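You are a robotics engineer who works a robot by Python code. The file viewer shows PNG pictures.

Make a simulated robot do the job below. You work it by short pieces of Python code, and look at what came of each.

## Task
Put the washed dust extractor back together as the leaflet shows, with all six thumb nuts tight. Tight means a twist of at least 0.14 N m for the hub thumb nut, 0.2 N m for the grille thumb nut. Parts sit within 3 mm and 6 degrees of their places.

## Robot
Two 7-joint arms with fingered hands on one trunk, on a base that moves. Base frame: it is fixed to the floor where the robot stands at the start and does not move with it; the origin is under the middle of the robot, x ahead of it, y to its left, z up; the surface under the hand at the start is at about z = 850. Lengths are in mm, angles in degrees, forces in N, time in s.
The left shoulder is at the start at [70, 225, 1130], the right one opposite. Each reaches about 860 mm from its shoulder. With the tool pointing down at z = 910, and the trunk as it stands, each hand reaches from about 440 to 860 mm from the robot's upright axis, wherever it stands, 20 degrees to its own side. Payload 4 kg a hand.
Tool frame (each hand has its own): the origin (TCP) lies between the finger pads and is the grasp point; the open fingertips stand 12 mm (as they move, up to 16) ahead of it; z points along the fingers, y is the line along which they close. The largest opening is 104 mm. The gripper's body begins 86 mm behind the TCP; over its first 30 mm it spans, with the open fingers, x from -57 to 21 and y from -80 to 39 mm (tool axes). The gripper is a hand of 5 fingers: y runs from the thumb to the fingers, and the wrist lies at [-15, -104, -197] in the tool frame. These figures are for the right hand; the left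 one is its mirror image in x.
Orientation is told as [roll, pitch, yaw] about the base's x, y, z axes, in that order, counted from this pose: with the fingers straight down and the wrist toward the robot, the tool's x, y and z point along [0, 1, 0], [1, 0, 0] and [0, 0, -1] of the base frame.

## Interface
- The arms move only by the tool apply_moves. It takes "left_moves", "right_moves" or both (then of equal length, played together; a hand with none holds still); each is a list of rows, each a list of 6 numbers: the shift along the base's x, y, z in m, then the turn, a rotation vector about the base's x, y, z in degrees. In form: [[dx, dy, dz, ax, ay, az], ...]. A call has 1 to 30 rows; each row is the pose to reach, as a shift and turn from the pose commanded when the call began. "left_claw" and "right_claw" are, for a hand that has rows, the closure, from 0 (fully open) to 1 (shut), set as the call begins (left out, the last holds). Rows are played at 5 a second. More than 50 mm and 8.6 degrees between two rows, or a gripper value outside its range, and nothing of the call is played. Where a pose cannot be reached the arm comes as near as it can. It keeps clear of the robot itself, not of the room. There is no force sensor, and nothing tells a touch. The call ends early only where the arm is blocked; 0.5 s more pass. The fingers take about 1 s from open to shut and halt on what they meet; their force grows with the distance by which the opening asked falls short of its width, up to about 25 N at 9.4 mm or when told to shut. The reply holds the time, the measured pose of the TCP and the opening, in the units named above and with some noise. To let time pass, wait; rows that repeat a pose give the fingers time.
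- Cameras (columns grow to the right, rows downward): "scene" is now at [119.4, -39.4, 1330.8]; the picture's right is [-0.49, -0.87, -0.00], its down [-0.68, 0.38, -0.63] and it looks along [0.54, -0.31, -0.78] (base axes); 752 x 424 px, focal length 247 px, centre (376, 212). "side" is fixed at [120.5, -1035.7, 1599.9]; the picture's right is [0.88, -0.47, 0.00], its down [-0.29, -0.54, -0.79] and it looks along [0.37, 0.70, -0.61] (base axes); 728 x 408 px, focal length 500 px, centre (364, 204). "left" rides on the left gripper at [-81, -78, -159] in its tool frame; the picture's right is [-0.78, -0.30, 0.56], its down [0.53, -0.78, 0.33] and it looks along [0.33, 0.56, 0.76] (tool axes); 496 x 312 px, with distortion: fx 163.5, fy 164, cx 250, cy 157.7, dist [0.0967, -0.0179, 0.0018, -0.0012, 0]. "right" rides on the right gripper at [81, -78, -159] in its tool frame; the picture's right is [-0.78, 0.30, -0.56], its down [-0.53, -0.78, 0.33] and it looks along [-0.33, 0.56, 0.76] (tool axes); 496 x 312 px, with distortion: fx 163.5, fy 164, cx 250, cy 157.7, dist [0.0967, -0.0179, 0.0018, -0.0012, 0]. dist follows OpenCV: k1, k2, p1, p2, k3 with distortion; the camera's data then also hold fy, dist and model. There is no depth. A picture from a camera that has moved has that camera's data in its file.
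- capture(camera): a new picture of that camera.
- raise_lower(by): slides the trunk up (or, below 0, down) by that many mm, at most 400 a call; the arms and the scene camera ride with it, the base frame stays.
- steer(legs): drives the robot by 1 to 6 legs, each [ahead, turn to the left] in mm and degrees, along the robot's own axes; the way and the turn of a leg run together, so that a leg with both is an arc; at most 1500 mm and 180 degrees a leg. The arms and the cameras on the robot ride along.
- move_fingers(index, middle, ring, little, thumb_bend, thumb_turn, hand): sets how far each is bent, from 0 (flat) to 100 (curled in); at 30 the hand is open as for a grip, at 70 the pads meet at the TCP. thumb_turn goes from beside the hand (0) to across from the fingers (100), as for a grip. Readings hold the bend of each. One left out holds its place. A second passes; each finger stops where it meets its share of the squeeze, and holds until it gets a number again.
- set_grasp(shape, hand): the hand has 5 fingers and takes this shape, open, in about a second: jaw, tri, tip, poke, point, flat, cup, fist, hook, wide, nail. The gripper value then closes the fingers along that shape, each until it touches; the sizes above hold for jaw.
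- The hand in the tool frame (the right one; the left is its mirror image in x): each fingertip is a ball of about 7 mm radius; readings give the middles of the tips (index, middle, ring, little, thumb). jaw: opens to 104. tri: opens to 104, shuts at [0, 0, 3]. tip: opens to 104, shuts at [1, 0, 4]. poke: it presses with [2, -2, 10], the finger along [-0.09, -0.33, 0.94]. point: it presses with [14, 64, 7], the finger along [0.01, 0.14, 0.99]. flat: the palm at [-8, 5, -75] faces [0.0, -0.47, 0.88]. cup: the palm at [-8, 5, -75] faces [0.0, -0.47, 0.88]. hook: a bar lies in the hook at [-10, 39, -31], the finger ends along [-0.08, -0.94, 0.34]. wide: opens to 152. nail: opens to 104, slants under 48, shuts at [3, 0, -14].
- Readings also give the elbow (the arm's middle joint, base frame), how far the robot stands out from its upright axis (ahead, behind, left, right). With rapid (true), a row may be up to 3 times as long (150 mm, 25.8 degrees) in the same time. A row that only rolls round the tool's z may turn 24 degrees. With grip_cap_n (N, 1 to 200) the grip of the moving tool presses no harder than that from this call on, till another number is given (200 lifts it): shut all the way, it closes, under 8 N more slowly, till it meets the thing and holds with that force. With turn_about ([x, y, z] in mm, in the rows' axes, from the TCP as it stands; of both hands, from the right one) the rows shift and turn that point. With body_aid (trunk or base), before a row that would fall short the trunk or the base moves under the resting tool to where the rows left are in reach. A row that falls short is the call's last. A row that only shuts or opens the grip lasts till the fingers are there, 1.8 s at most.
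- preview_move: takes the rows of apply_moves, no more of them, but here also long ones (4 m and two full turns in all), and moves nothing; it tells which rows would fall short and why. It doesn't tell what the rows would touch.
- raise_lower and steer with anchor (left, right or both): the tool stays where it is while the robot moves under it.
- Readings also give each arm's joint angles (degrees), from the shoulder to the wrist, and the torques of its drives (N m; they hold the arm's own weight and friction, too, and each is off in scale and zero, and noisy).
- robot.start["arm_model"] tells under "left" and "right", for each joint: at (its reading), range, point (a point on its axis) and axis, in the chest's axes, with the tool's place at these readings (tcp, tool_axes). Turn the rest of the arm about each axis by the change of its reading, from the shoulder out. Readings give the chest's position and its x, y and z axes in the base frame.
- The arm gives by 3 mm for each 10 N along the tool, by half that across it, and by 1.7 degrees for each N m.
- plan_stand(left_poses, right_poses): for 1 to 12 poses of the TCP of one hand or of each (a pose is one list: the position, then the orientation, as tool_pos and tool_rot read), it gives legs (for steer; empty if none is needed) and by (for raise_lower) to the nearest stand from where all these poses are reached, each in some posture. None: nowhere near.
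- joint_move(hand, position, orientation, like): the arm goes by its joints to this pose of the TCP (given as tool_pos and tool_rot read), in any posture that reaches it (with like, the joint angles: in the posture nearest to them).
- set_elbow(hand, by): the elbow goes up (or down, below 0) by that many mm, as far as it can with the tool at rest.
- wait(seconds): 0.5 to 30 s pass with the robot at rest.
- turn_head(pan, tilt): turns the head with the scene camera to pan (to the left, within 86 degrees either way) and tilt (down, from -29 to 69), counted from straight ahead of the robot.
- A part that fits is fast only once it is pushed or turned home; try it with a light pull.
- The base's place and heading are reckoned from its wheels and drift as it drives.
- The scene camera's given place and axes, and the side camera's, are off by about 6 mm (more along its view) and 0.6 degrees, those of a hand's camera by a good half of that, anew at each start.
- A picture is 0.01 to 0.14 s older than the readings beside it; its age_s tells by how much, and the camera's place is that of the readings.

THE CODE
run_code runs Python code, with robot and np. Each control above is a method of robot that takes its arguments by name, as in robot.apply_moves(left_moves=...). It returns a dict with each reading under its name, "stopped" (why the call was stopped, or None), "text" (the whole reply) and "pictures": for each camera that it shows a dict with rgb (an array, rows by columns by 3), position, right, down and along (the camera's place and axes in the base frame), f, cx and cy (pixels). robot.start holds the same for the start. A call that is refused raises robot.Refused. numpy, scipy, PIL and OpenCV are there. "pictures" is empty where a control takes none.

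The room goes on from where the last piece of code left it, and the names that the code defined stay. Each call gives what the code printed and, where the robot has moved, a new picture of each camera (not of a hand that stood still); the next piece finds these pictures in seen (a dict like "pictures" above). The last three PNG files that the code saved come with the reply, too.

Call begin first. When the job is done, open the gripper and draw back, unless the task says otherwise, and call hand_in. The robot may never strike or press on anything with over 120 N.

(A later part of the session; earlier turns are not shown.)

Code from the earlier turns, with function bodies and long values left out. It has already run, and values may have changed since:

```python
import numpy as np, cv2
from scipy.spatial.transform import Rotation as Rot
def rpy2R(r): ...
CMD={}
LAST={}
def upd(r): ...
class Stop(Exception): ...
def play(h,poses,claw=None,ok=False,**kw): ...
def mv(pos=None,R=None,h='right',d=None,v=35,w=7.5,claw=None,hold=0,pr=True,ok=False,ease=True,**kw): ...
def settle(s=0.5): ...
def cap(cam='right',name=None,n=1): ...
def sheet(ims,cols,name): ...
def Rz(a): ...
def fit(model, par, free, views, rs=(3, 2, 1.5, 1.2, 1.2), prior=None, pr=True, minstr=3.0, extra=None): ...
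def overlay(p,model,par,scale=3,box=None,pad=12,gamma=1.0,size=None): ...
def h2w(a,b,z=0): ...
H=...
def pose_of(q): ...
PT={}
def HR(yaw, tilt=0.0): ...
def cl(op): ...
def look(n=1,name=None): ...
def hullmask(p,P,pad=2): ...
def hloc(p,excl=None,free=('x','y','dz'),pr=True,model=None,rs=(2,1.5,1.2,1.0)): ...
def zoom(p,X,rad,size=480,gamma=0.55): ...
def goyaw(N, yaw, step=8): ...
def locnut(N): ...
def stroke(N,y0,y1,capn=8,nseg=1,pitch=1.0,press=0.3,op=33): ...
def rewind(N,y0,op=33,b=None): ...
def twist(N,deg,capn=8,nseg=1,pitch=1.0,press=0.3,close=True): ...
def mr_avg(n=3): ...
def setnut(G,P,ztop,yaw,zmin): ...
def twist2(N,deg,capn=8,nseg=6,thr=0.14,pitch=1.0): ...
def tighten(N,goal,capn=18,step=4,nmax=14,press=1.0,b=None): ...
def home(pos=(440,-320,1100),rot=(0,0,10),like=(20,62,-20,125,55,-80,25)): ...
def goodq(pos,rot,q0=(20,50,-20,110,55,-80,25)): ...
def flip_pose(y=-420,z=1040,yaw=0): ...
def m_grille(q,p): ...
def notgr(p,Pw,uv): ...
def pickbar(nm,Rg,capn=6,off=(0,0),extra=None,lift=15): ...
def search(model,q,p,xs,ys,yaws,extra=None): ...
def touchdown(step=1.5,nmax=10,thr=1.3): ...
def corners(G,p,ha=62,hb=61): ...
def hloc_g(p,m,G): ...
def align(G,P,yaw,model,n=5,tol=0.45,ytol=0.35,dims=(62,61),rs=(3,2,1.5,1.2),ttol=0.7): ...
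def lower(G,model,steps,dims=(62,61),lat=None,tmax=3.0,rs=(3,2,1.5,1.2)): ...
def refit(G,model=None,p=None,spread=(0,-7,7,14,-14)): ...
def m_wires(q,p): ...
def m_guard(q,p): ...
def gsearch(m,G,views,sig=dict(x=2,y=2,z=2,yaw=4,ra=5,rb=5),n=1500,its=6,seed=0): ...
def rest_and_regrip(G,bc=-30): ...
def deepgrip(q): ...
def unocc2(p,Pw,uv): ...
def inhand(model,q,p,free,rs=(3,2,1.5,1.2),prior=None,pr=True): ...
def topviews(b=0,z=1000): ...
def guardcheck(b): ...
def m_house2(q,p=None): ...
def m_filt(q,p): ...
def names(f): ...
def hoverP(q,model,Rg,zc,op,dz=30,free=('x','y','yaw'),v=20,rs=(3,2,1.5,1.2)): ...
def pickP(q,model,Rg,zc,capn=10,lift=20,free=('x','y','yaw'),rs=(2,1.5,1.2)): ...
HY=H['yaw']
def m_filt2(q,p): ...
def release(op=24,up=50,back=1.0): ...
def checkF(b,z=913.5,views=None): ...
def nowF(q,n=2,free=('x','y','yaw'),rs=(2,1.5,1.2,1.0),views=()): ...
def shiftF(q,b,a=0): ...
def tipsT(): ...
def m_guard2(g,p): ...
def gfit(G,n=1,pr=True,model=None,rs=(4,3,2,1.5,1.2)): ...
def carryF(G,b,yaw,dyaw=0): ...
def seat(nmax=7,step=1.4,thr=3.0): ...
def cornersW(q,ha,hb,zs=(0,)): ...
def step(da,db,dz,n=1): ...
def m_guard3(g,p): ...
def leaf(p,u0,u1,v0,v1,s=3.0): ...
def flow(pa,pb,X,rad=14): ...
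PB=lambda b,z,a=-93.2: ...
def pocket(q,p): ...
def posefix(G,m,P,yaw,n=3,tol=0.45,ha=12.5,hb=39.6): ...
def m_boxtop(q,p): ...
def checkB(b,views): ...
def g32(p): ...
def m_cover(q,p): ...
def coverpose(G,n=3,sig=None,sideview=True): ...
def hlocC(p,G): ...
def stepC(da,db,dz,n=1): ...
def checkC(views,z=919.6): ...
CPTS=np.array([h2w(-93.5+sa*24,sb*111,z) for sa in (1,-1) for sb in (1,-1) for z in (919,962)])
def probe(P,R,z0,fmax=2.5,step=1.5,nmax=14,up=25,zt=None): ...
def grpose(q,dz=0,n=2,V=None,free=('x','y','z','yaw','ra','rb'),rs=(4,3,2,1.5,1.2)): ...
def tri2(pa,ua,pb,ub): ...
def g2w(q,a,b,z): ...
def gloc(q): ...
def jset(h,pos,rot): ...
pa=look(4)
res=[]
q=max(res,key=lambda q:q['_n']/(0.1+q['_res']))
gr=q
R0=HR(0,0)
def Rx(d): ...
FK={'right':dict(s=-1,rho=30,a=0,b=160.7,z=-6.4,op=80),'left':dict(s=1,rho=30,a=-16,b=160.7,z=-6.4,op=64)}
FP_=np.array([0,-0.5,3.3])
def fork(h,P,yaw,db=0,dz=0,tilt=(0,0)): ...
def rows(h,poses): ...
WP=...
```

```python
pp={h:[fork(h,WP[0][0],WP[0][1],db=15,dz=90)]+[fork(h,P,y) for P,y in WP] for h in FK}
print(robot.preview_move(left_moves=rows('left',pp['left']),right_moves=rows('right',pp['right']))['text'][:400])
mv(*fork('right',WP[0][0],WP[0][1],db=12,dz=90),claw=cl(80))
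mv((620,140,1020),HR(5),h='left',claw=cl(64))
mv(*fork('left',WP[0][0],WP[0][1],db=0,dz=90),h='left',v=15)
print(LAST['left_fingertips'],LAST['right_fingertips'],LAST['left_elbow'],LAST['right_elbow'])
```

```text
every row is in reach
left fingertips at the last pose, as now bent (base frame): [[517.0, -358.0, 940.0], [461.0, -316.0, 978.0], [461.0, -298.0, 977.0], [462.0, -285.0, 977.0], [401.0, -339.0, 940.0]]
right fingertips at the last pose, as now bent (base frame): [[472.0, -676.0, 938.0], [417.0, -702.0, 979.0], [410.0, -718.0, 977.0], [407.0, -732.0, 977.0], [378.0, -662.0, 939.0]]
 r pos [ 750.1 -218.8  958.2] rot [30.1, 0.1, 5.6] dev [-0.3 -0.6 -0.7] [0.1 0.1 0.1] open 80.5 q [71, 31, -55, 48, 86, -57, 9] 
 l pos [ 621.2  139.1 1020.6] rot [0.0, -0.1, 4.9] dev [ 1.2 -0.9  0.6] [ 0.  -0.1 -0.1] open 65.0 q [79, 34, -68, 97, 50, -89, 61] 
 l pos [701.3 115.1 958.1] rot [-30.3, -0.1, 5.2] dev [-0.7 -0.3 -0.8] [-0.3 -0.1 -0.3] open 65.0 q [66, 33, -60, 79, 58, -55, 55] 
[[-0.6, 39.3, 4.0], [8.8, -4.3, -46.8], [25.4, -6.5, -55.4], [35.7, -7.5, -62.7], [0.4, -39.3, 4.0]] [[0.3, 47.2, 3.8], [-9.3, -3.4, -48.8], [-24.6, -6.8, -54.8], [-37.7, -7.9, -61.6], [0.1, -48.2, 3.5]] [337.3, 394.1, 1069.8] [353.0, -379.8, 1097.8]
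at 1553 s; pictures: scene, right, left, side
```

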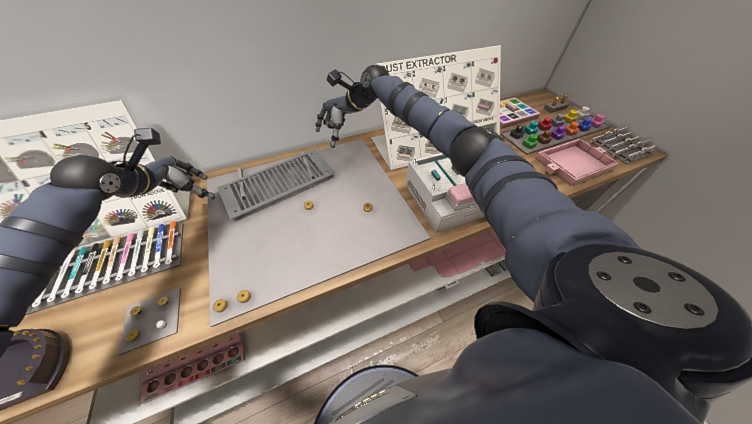

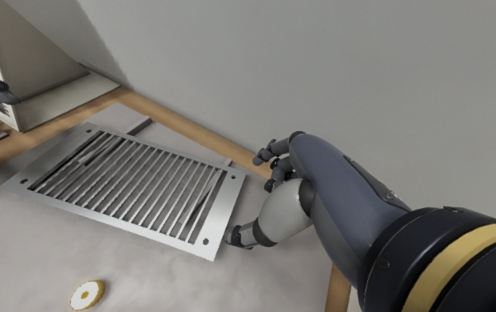

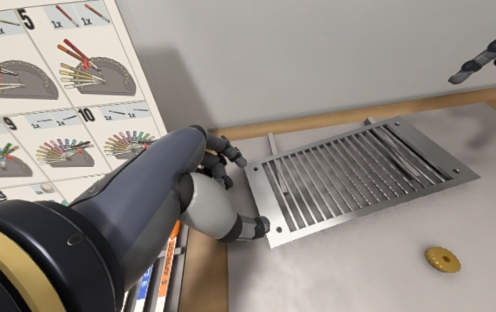

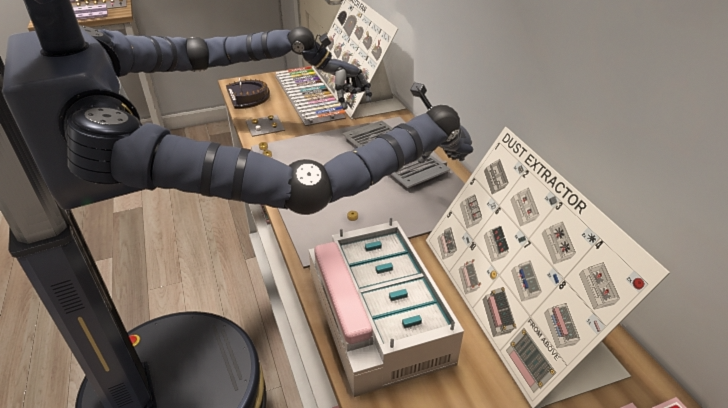

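```python
TRAY=dict(P=np.array([gr['x'],gr['y'],872.4+90]),yaw=gr['yaw'],db={'right':12.,'left':0.},dz={'right':0.,'left':0.})
def both(P=None,yaw=None,d=None,db=None,dz=None,v=12,w=1.0,pr=True,n=None):
    T=TRAY; P1=T['P']+np.array(d,float) if d is not None else (T['P'] if P is None else np.array(P,float))
    y1=T['yaw'] if yaw is None else yaw
    def dd(x,k): return dict(T[k]) if x is None else ({h:float(x) for h in FK} if np.isscalar(x) else dict(T[k],**x))
    db1=dd(db,'db'); dz1=dd(dz,'dz')
    L=max(np.linalg.norm(P1-T['P'])/v,abs(y1-T['yaw'])/w,max(abs(db1[h]-T['db'][h])+abs(dz1[h]-T['dz'][h]) for h in FK)/v)
    n=n or int(min(30,max(1,np.ceil(L*1.5))))
    ss=(1-np.cos(np.pi*np.arange(1,n+1)/n))/2
    pp={h:[fork(h,T['P']+s*(P1-T['P']),T['yaw']+s*(y1-T['yaw']),T['db'][h]+s*(db1[h]-T['db'][h]),T['dz'][h]+s*(dz1[h]-T['dz'][h])) for s in ss] for h in FK}
    rw={h+'_moves':rows(h,pp[h]) for h in FK}
    if n>3:
        tx=robot.preview_move(**rw)['text']
        if not tx.startswith('every row is in reach'): print(tx[:400]); raise Stop('preview')
    r=robot.apply_moves(**rw); upd(r)
    for h in FK: CMD[h]=pp[h][-1]
    T.update(P=P1,yaw=y1,db=db1,dz=dz1)
    if r['stopped'] or any('out of reach' in k and r[k] for k in r): print('STOP',r['stopped'],r['text'][:300]); raise Stop('stopped')
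    dv={h:Rz(-y1)@(np.array(r[h+'_tool_pos'])-CMD[h][0]) for h in FK}
    if pr: print(np.round(P1,1),round(y1,2),'devR',np.round(dv['right'],1),'devL',np.round(dv['left'],1),'sep %+.1f'%(dv['left'][1]-dv['right'][1]),'chest %.0f'%r['chest position'][2],'elb',round(r['right_elbow'][2]),round(r['left_elbow'][2]),'t %.1f'%r['clock'])
    return dv
p=look(3); q=fit(m_grille,gr,['x','y','z','yaw'],[p],rs=(2,1.5,1.2)); gq=q
both(db=0)
PATH=[((690,-50,970),3.5),((610,-80,1000),0),((540,-170,1000),-3),((490,-280,1000),-6),((465,-400,1000),-8),(h2w(0,0,1000),HY)]
for P,y in PATH:
    both(P,y); print('    ',np.round(LAST['right_joint angles']),np.round(LAST['left_joint angles']))
```

```text
x=731.85(0.06) y=-43.96(0.08) z=877.26(0.13) yaw=5.22(0.03) n 199 res 0.14
[733.1 -44.7 962.4] 5.53 devR [-0.7 -1.4 -0.5] devL [-1.1 -0.1 -0.7] sep +1.3 chest 1177 elb 1096 1070 t 1554.2
[690. -50. 970.] 3.5 devR [-0.6  0.2  0. ] devL [ 0.3  0.5 -0.1] sep +0.3 chest 1177 elb 1087 1068 t 1555.8
     [ 68.  42. -59.  71.  81. -54.  26.] [ 64.  37. -59.  88.  57. -58.  59.]
[ 610.  -80. 1000.] 0 devR [-1.6  0.2  0.6] devL [ 0.1 -0.9  0.5] sep -1.2 chest 1179 elb 1108 1072 t 1558.5
     [ 64.  60. -58.  97.  79. -54.  43.] [ 64.  41. -59. 105.  56. -65.  68.]
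[ 540. -170. 1000.] -3 devR [-0.2  0.  -0.2] devL [ 0.8  0.5 -0.2] sep +0.5 chest 1177 elb 1148 1060 t 1561.7
     [ 55.  81. -54. 107.  91. -46.  36.] [ 64.  32. -63. 114.  47. -72.  81.]
[ 490. -280. 1000.] -6 devR [ 1.2  0.1 -0.8] devL [-0.2 -0.3 -0.6] sep -0.4 chest 1176 elb 1205 1054 t 1565.7
     [ 50.  99. -58. 103. 118. -40.   9.] [ 66.  15. -68. 111.  39. -79.  89.]
[ 465. -400. 1000.] -8 devR [-1.  -0.2 -0.7] devL [ 0.4 -0.7  0.9] sep -0.5 chest 1177 elb 1215 1093 t 1569.3
     [ 54. 102. -66.  84. 138. -49. -17.] [ 74.  -3. -78.  95.  38. -75.  97.]
[ 449.9 -510.2 1000. ] -9.07 devR [0.9 0.8 0.7] devL [ 1.2  0.7 -0.8] sep -0.1 chest 1177 elb 1182 1143 t 1572.5
     [ 56.  93. -63.  54. 140. -68. -31.] [ 84. -21. -87.  72.  45. -65. 102.]
at 1573 s; pictures: scene, right, left, side
```

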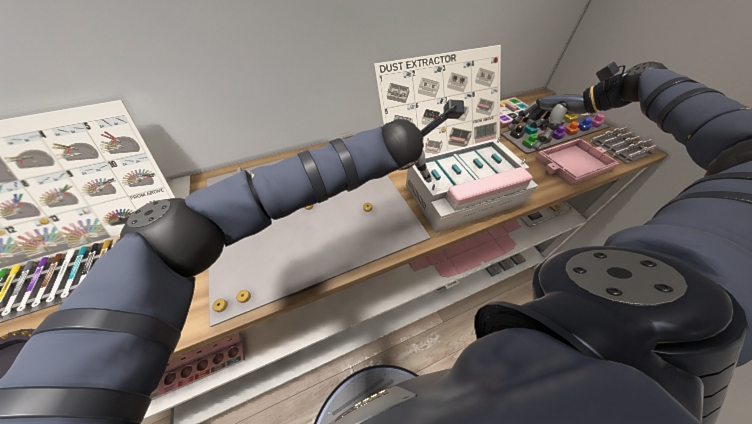

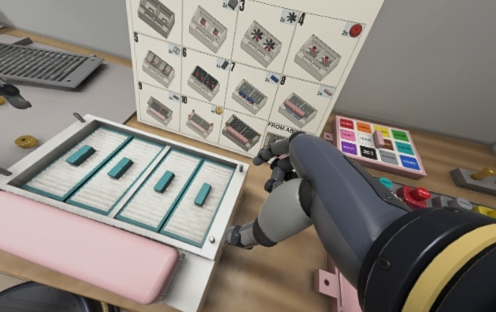

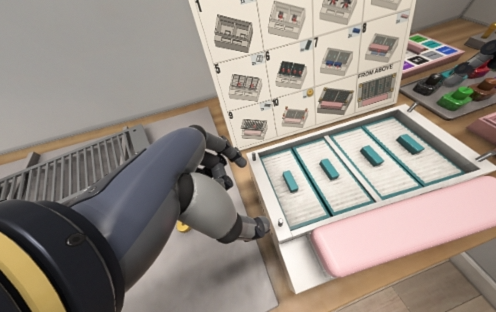

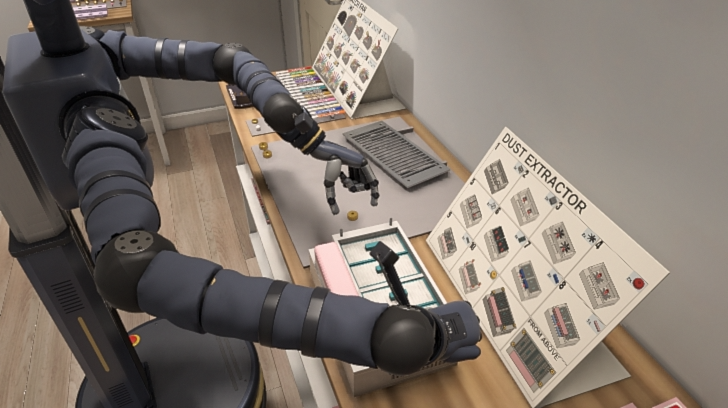

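```python
REF={}
for z in (975,963,953,945.3):
    both(h2w(0,0,z),HY,v=6)
    REF[z]=(look(3),cap('left',n=3))
print(np.round(LAST['left_joint angles']))
pR,pLf=REF[963]
pRl=hloc(pR,excl=CPTS)
print(pLf.keys())
sheet([overlay(pRl,m_house2,H,size=800),overlay(pLf,m_house2,H,size=800)],2,'a.png')
```

```text
[ 449.9 -510.2  975. ] -9.07 devR [ 0.1 -0.7  0.5] devL [0.7 0.2 0.1] sep +0.8 chest 1177 elb 1184 1133 t 1574.2
[ 449.9 -510.2  963. ] -9.07 devR [-0.6  0.1  0.3] devL [-1.1 -0.6 -0.9] sep -0.8 chest 1177 elb 1177 1127 t 1575.3
[ 449.9 -510.2  953. ] -9.07 devR [ 0.1  0.2 -0.4] devL [-0.  -0.6 -0.9] sep -0.8 chest 1177 elb 1176 1120 t 1576.4
[ 449.9 -510.2  945.3] -9.07 devR [-1.6 -0.  -1. ] devL [-0.5 -0.1 -0.2] sep -0.1 chest 1177 elb 1174 1118 t 1577.2
[ 78. -21. -92.  71.  40. -61. 104.]
hloc [0.53, -0.15, -1.01] dyaw 0.00 n 247 res 0.12
dict_keys(['position', 'right', 'down', 'along', 'f', 'cx', 'cy', 'fy', 'dist', 'model', 'age_s', 'rgb', 'cam', 'tp', 'tR', 'q', 'tips', 'cp', 'cR'])
at 1577 s; pictures: scene, right, left, side, a.png
```

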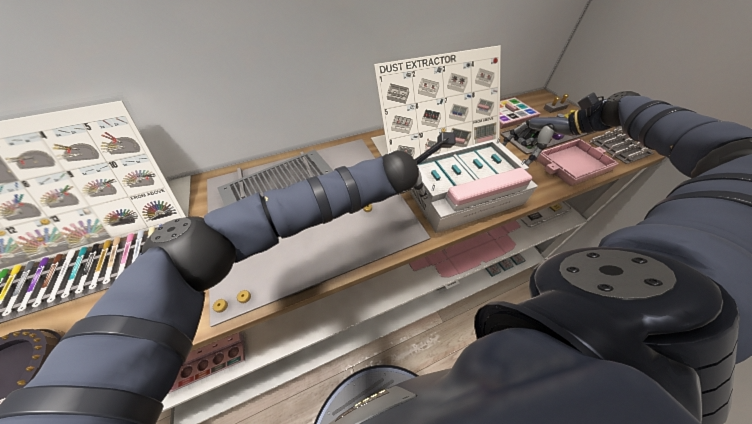

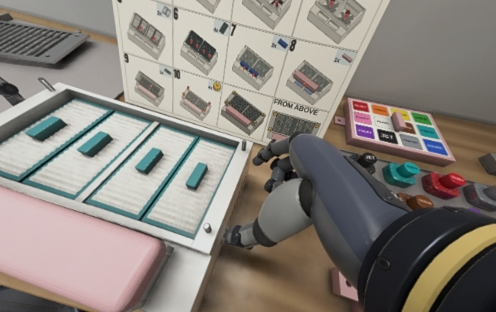

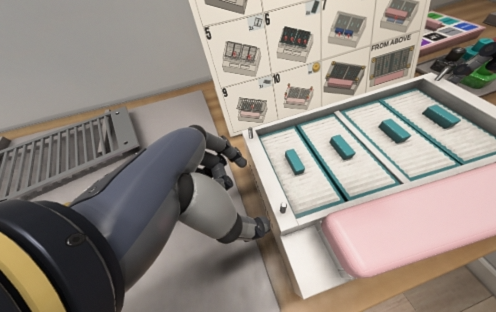

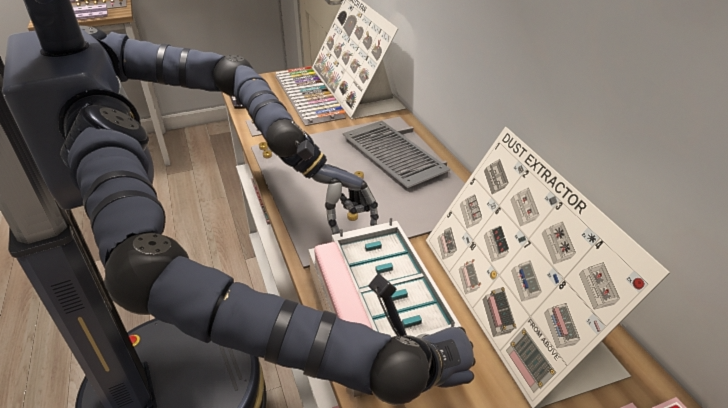

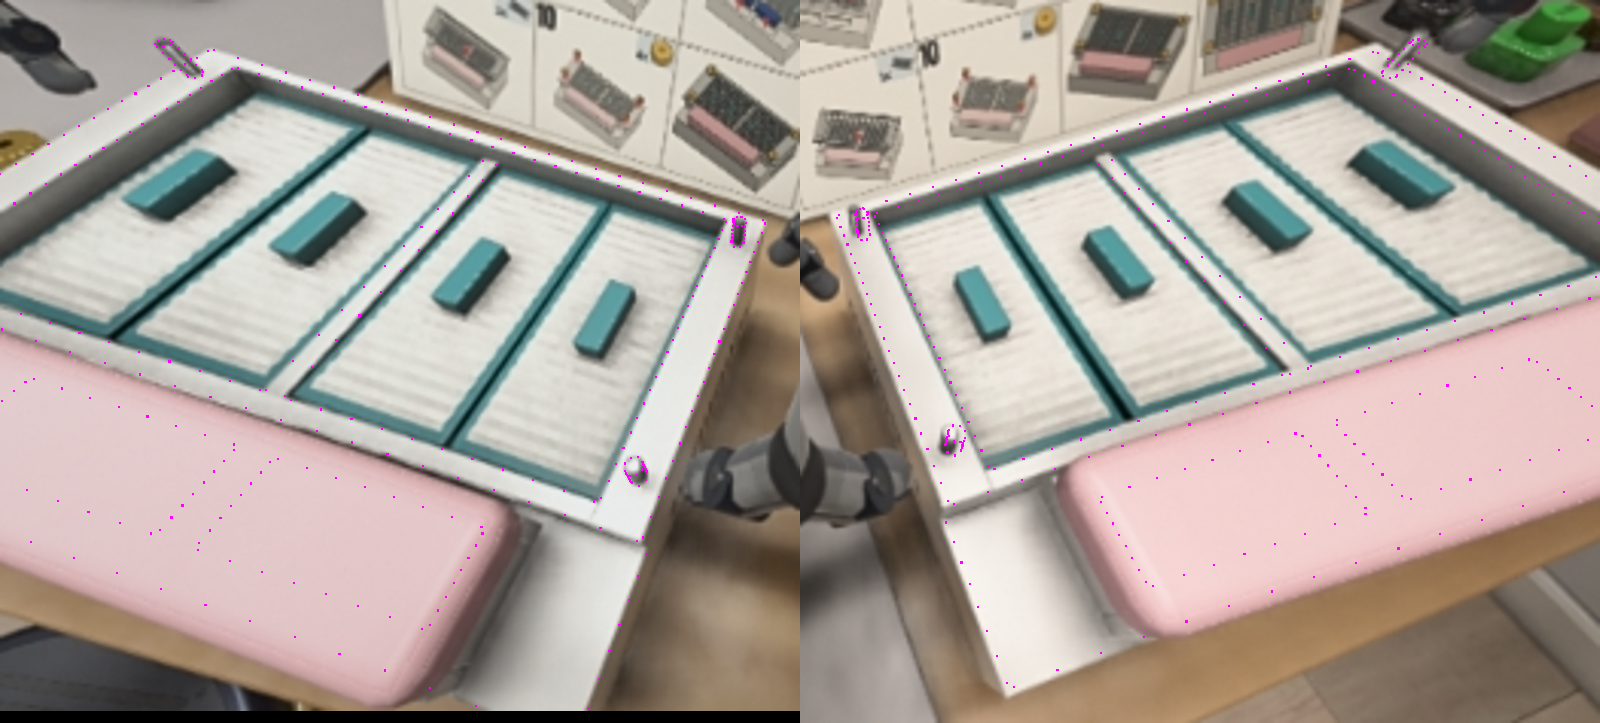

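```python
def m_wrap(q,p):
    R,t,s,b=m_house2(q.get('hm',H),p); C_=np.array(q['C']); dR=Rot.from_euler('ZYX',[q['yaw'],q['rb'],q['ra']],degrees=True).as_matrix()
    return dR@R,C_+dR@(t-C_)+np.array([q['x'],q['y'],q['z']]),s,b
def camM(p): return np.array([p['right'],p['down'],p['along']],float).T
def setcam(p,pos,M):
    v=dict(p); v['position']=np.array(pos); v['right'],v['down'],v['along']=M[:,0],M[:,1],M[:,2]; return v
def flipmask(m):
    o=np.zeros_like(m); o[:,5:]=m[:,::-1][:,:-5]; o[:,:5]=o[:,5:6]; return o
MKR=REF[963][0]['mask']; MKL=flipmask(MKR); print(MKR.dtype,MKR.shape,MKR.mean())
def with_excl(p,base,pts):
    v=dict(p); hm=hullmask(p,pts) ; v['mask']=(base.astype(bool)|hm.astype(bool)); return v
HEs=[]
for z,(pR,pLf) in REF.items():
    v=with_excl(pLf,MKL,CPTS); q=dict(x=0,y=0,z=0,yaw=0,ra=0,rb=0,C=h2w(0,100,945))
    q=fit(m_wrap,q,['x','y','z','yaw','ra','rb'],[v],rs=(4,3,2,1.5,1.2,1.0))
    dR=Rot.from_euler('ZYX',[q['yaw'],q['rb'],q['ra']],degrees=True).as_matrix(); C_=np.array(q['C']); tt=np.array([q['x'],q['y'],q['z']])
    pos=C_+dR.T@(np.array(v['position'])-C_-tt); M=dR.T@camM(v)
    tp=0.3*np.array(v['cp'])+0.7*np.array(v['tp']); tR=np.array(v['cR'])
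    HEs.append((tR.T@(pos-tp),tR.T@M)); print(z,np.round(HEs[-1][0],2),np.round(np.degrees(Rot.from_matrix(HEs[-1][1]@HEs[0][1].T).as_rotvec()),2))
HEL=(np.mean([h[0] for h in HEs],0),Rot.from_matrix([h[1] for h in HEs]).mean().as_matrix())
def calL(p):
    tp=0.3*np.array(p['cp'])+0.7*np.array(p['tp']); tR=np.array(p['cR'])
    v=setcam(p,tp+tR@HEL[0],tR@HEL[1]); v['TP']=tp; v['TR']=tR; v['mask']=MKL; return v
def lookL(n=2): return calL(cap('left',n=n))
v=calL(REF[963][1])
overlay(v,m_house2,H,size=900).save('a.png')
both(h2w(0,0,1000),HY)
for P,y in PATH[-2::-1]: both(P,y,v=18,pr=False)
both((731.9,-44.0,930),5.22,db=8)
```

```text
uint8 (312, 496) 0.1937099358974359
x=0.03(0.07) y=4.12(0.07) z=5.52(0.21) yaw=0.16(0.03) ra=0.00(0.05) rb=0.19(0.08) n 261 res 0.14
975 [ -82.   -78.2 -153.2] [ 0.  0. -0.]
x=-0.07(0.06) y=3.25(0.07) z=4.69(0.19) yaw=0.22(0.02) ra=-0.10(0.05) rb=0.26(0.09) n 255 res 0.13
963 [ -80.9  -77.1 -153.1] [ 0. -0.  0.]
x=-0.66(0.06) y=3.55(0.07) z=6.38(0.18) yaw=0.21(0.02) ra=0.06(0.04) rb=0.19(0.08) n 251 res 0.16
953 [ -80.8  -77.8 -153.3] [ 0.1 -0.1 -0. ]
x=0.93(0.06) y=4.60(0.06) z=5.13(0.16) yaw=0.19(0.02) ra=-0.08(0.04) rb=0.27(0.08) n 244 res 0.14
945.3 [ -82.   -78.3 -153.1] [-0.1  0.   0.1]
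[ 449.9 -510.2 1000. ] -9.07 devR [ 0.5  1.3 -1.2] devL [ 0.9 -0.7  0.2] sep -2.0 chest 1180 elb 1185 1144 t 1578.8
[731.9 -44.  930. ] 5.22 devR [-0.9 -1.1  1.1] devL [-1.5  2.   0.1] sep +3.1 chest 1180 elb 1080 1125 t 1592.9
at 1593 s; pictures: scene, right, left, side, a.png
```

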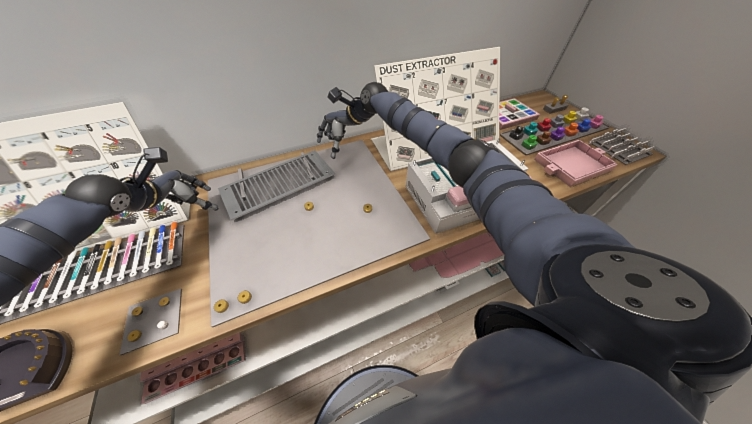

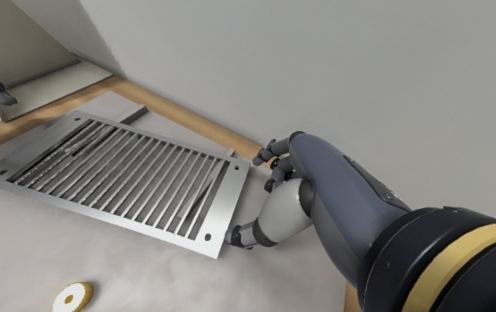

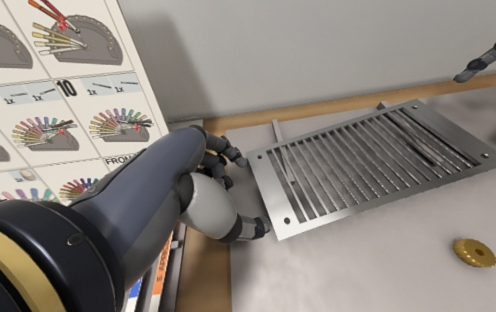

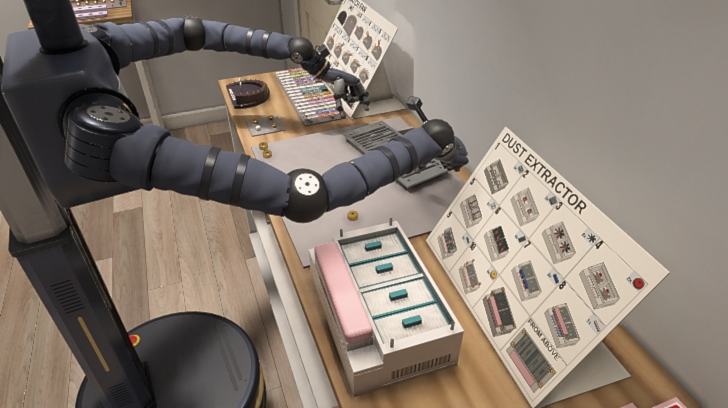

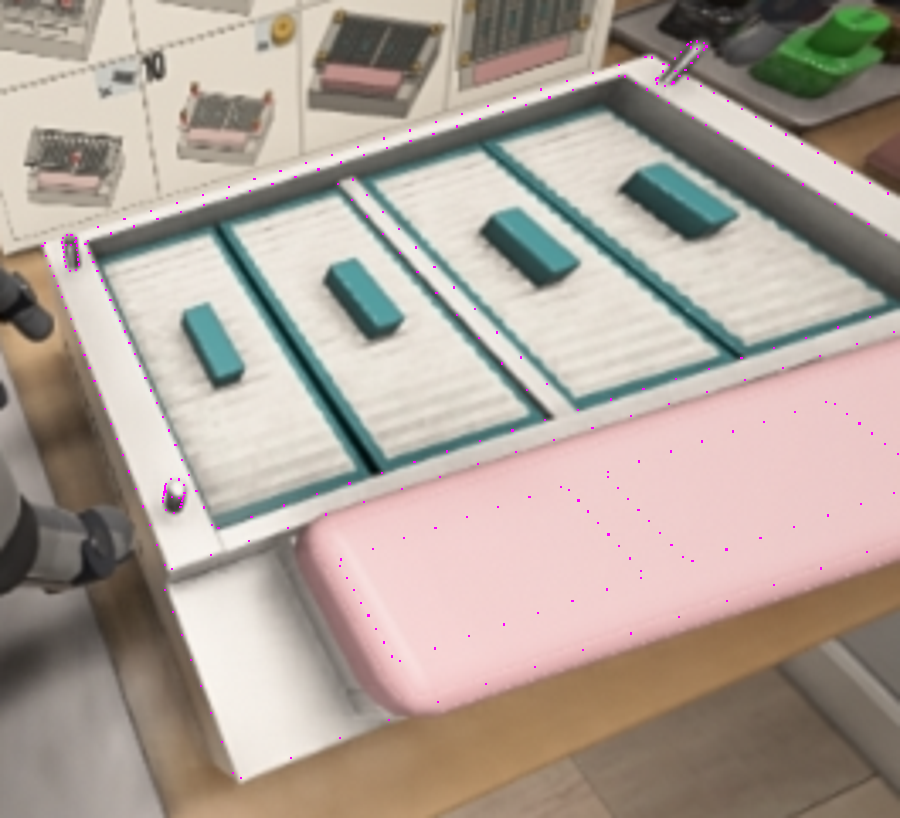

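```python
def gr2(q,n=2,free=('x','y','z','yaw','ra','rb'),rs=(3,2,1.5,1.2),each=True,pr=True):
    a=look(n); b=lookL(n)
    if each:
        for v in (a,b):
            q1=fit(m_grille,q,['x','y','z','yaw'],[v],rs=rs,pr=False); print('   ',v['cam'],[round(float(q1[k]),2) for k in ['x','y','z','yaw']],'res %.2f n %d'%(q1['_res'],q1['_n']))
    q1=fit(m_grille,q,list(free),[a,b],rs=rs,pr=False)
    if pr: print('grille',[round(float(q1[k]),2) for k in ['x','y','z','yaw','ra','rb']],'res %.2f n %d'%(q1['_res'],q1['_n']))
    return q1,a,b
q,a,b=gr2(dict(gq,z=877)); gq=q
both((q['x'],q['y'],895),q['yaw'],v=8)
both((q['x'],q['y'],880),q['yaw'],v=5)
q,a,b=gr2(q)
```

```text
right [732.32, -44.63, 877.86, 5.16] res 0.13 n 184
    left [732.02, -44.1, 877.95, 5.39] res 0.19 n 192
grille [732.15, -44.37, 877.39, 5.28, -0.03, -0.65] res 0.16 n 381
[732.2 -44.4 895. ] 5.28 devR [ 0.   0.3 -0.6] devL [-1.   0.5 -0.3] sep +0.2 chest 1180 elb 1066 1106 t 1594.8
[732.2 -44.4 880. ] 5.28 devR [1.1 0.1 0.1] devL [-0.7  0.8  0.5] sep +0.8 chest 1178 elb 1058 1101 t 1596.2
    right [732.42, -44.55, 877.17, 5.14] res 0.13 n 163
    left [731.83, -44.66, 877.81, 5.47] res 0.19 n 167
grille [732.07, -44.71, 877.43, 5.31, -0.16, -0.69] res 0.18 n 326
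at 1596 s; pictures: scene, right, left, side
```

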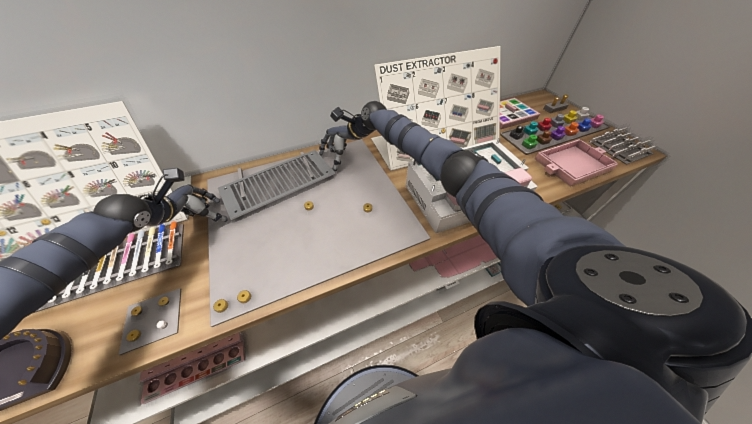

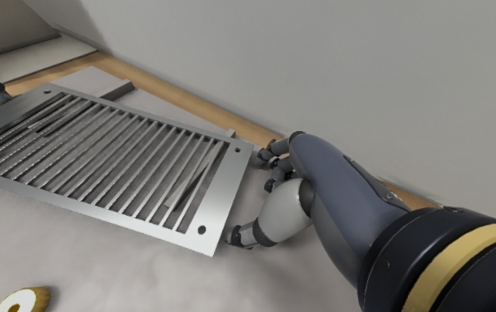

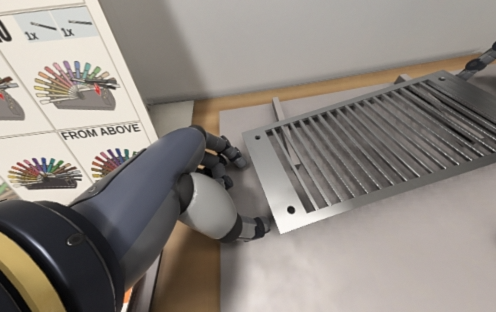

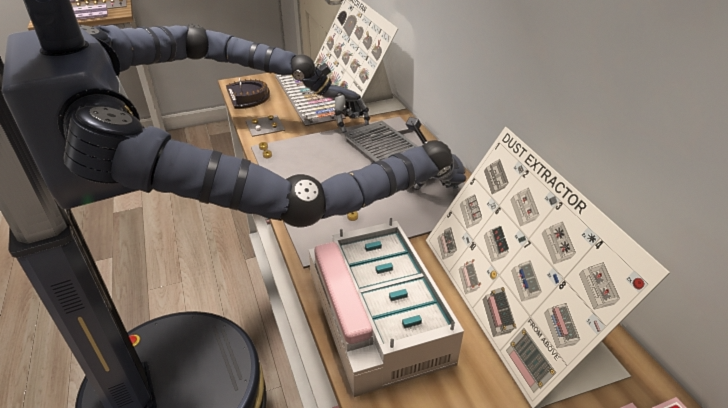

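```python
both((732.1,-44.6,872.6),5.3,v=3)
for db in (4,2,0.5,-1,-2):
    dv=both(db=db,v=2)
    q,a,b=gr2(q,each=False)
    if dv['left'][1]-dv['right'][1]>4: break
print(LAST['left_fingertips'],LAST['right_fingertips'])
sheet([zoom(b,g2w(q,-10,156,875),65,size=800,gamma=0.7),zoom(a,g2w(q,0,-156,875),65,size=800,gamma=0.7)],2,'a.png')
```

```text
[732.1 -44.6 872.6] 5.3 devR [-0.3  0.4  1. ] devL [0.5 0.3 0.8] sep -0.1 chest 1178 elb 1055 1098 t 1597.3
[732.1 -44.6 872.6] 5.3 devR [-0.5  0.8  0.7] devL [0.7 0.8 0.8] sep -0.0 chest 1178 elb 1054 1096 t 1598.4
grille [732.3, -44.46, 878.37, 5.2, -0.28, 0.81] res 0.30 n 298
[732.1 -44.6 872.6] 5.3 devR [-0.8  0.6  1. ] devL [ 0.3  1.  -0.1] sep +0.4 chest 1178 elb 1054 1095 t 1599.1
grille [732.08, -44.32, 877.36, 5.17, -0.14, -0.21] res 0.17 n 287
[732.1 -44.6 872.6] 5.3 devR [-1.7  0.1  0.5] devL [-0.1  1.9  0. ] sep +1.8 chest 1178 elb 1057 1098 t 1599.8
grille [731.9, -44.32, 876.87, 5.19, -0.06, -0.49] res 0.17 n 286
[732.1 -44.6 872.6] 5.3 devR [ 0.1 -0.5  0.3] devL [-1.9  2.   1.4] sep +2.4 chest 1177 elb 1059 1096 t 1600.7
grille [732.28, -43.94, 877.71, 5.48, -0.27, -0.23] res 0.17 n 289
[732.1 -44.6 872.6] 5.3 devR [-0.1 -1.3  0.2] devL [-0.2  1.8  1.6] sep +3.1 chest 1177 elb 1059 1096 t 1601.4
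grille [732.63, -44.45, 878.58, 5.4, -0.33, 0.49] res 0.30 n 282
[[-0.6, 39.3, 4.0], [8.8, -4.3, -46.8], [25.4, -6.5, -55.4], [35.7, -7.5, -62.7], [-0.8, -40.9, 3.1]] [[-0.9, 46.9, 3.7], [-9.3, -3.4, -48.8], [-24.6, -6.8, -54.8], [-37.7, -7.9, -61.6], [-1.3, -48.1, 3.5]]
at 1601 s; pictures: scene, right, left, side, a.png
```

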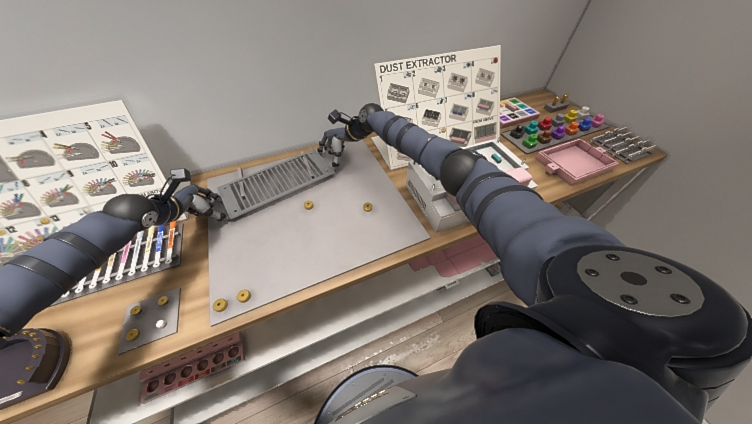

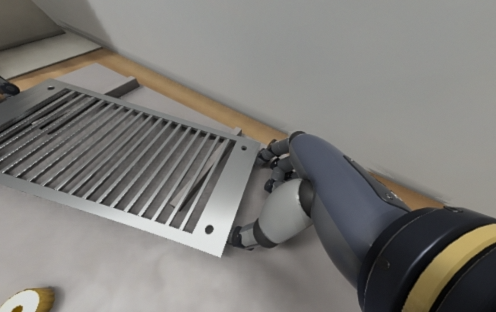

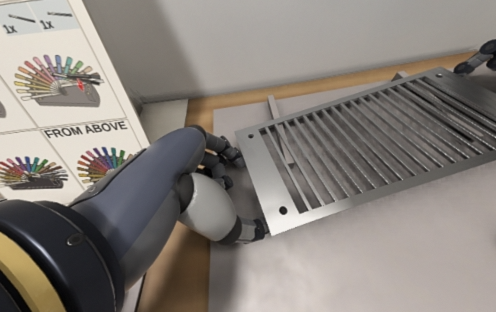

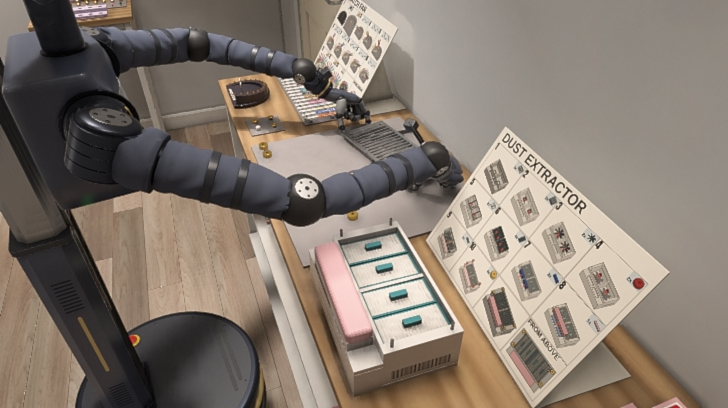

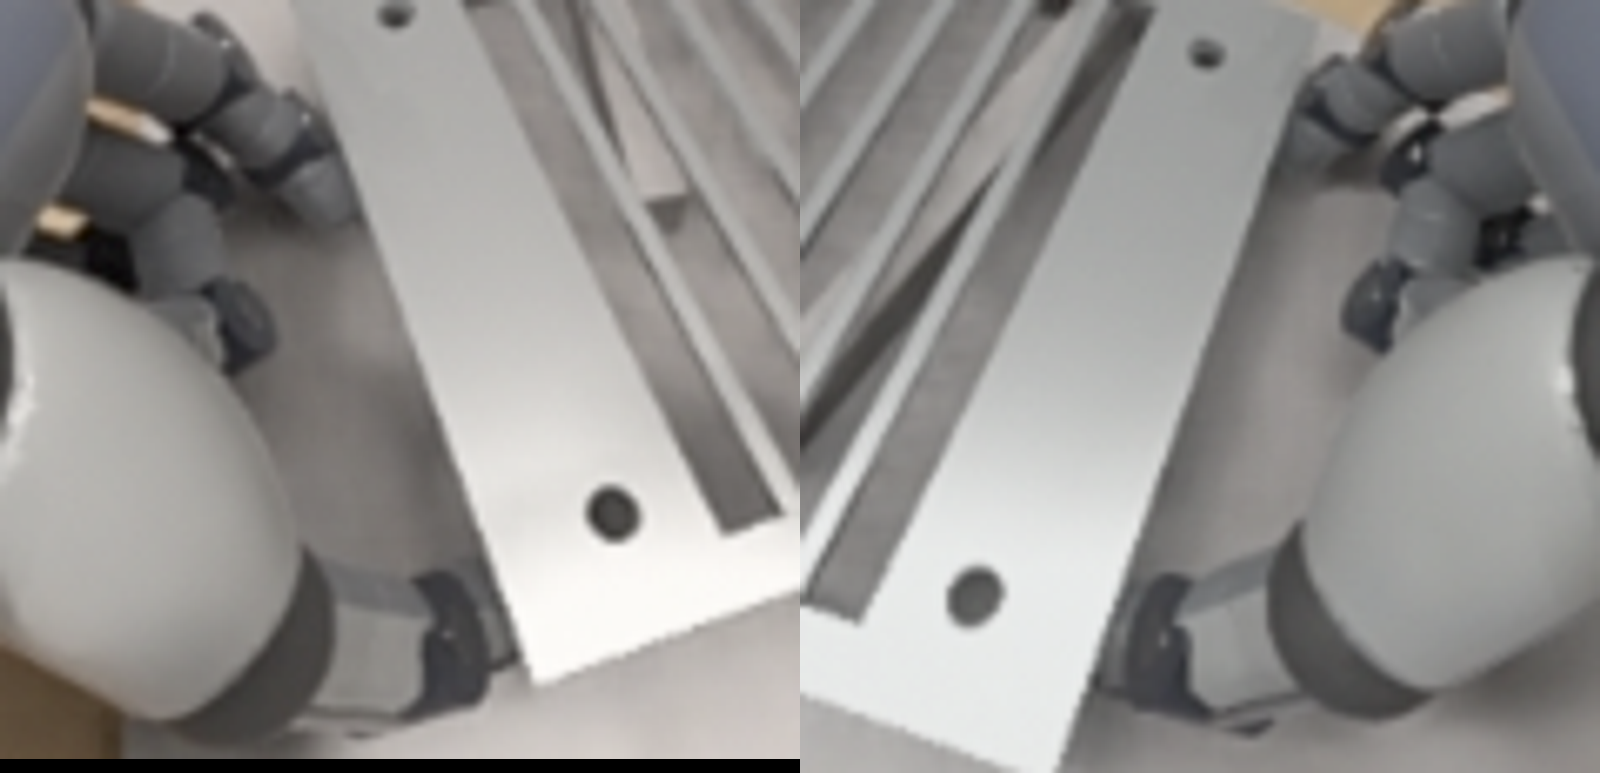

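```python
def held2(q,pr=True,rs=(3,2,1.5,1.2),n=2):
    a=look(n); b=lookL(n)
    q1=fit(m_grille,q,['x','y','z','yaw','ra','rb'],[a,b],rs=rs,pr=False,prior={'ra':2,'rb':2})
    R,t=pose_of(q1); out=[]
    for v,h in ((a,'right'),(b,'left')):
        T=np.array(v['tips'])[[0,4]]; W=v['TP']+T@v['TR'].T; L=(W-t)@R; L[:,2]+=4.6; out.append(np.round(L,1).tolist())
    if pr: print('grille',[round(float(q1[k]),2) for k in ['x','y','z','yaw','ra','rb']],'res %.2f n %d'%(q1['_res'],q1['_n']),'\n     tips R',out[0],'L',out[1])
    return q1,a,b
both(d=(0,0,5),v=2)
q,a,b=held2(dict(q,z=q['z']+4,ra=0,rb=0))
for k in range(2):
    settle(2.0); q,a,b=held2(q)
```

```text
[732.1 -44.6 877.6] 5.3 devR [-0.4 -0.8 -0.6] devL [-0.5  1.  -2.5] sep +1.9 chest 1176 elb 1058 1094 t 1602.7
grille [733.8, -44.02, 882.25, 4.89, -0.86, 0.41] res 0.27 n 256 
     tips R [[47.2, -158.9, -9.4], [-48.1, -160.4, -9.8]] L [[16.7, 158.8, -6.4], [-54.7, 161.1, -6.2]]
grille [734.05, -44.26, 881.28, 4.95, -0.97, 0.24] res 0.28 n 281 
     tips R [[46.9, -158.7, -8.9], [-47.5, -160.4, -8.4]] L [[18.6, 160.1, -5.0], [-57.1, 161.4, -5.1]]
grille [733.88, -44.33, 881.41, 4.88, -1.05, 0.2] res 0.26 n 275 
     tips R [[47.3, -158.6, -9.3], [-48.0, -159.8, -9.3]] L [[18.5, 160.2, -4.9], [-57.2, 161.4, -5.0]]
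at 1607 s; pictures: scene, right, left, side
```

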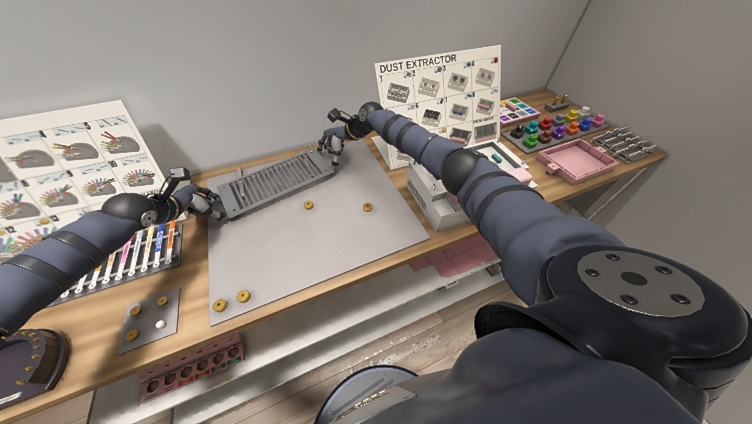

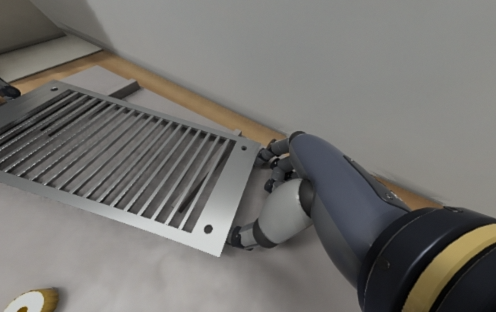

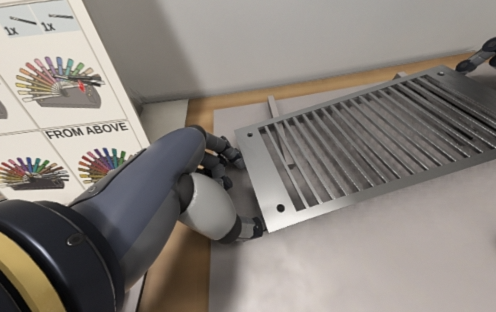

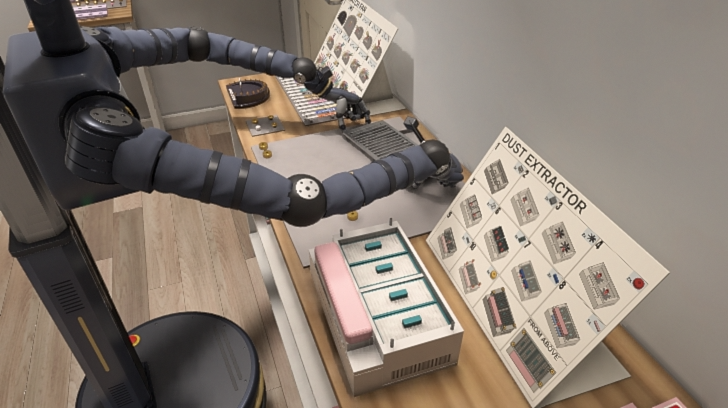

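```python
for db in (-3.5,-5):
    both(db=db,v=2); settle(1.5); q,a,b=held2(q)
    print(LAST['left_tool_rot'],LAST['right_tool_rot'],np.array(LAST['left_fingertips'])[[0,4]].tolist(),np.array(LAST['right_fingertips'])[[0,4]].tolist())
sheet([overlay(b,m_grille,q,size=800),overlay(a,m_grille,q,size=800),zoom(b,g2w(q,-10,156,q['z']),65,size=800,gamma=0.7),zoom(a,g2w(q,0,-156,q['z']),65,size=800,gamma=0.7)],2,'a.png')
```

```text
[732.1 -44.6 877.6] 5.3 devR [ 0.8 -0.8  0.5] devL [ 0.7  3.3 -3.2] sep +4.2 chest 1176 elb 1062 1093 t 1607.5
grille [733.49, -44.67, 881.53, 4.81, -0.82, 0.48] res 0.27 n 282 
     tips R [[46.9, -158.5, -8.4], [-44.6, -159.9, -10.1]] L [[19.6, 159.8, -5.8], [-56.1, 160.9, -6.2]]
[-29.9, 0.4, 5.5] [30.1, 0.0, 5.2] [[0.8, 37.3, 3.5], [2.2, -38.4, 2.5]] [[-1.1, 46.0, 3.1], [-2.2, -45.5, 3.4]]
[732.1 -44.6 877.6] 5.3 devR [ 0.4 -2.7 -1.2] devL [-0.1  1.3 -2.9] sep +4.0 chest 1176 elb 1062 1094 t 1609.9
grille [733.61, -44.42, 881.91, 4.81, -1.1, 0.57] res 0.31 n 255 
     tips R [[47.0, -157.9, -10.4], [-44.9, -159.7, -11.3]] L [[19.0, 157.4, -5.4], [-56.7, 158.5, -6.0]]
[-29.8, 0.4, 5.4] [30.0, -0.1, 5.1] [[0.8, 37.3, 3.5], [2.2, -38.4, 2.5]] [[-0.9, 46.4, 4.1], [-2.2, -45.5, 3.4]]
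at 1611 s; pictures: scene, side, a.png
```

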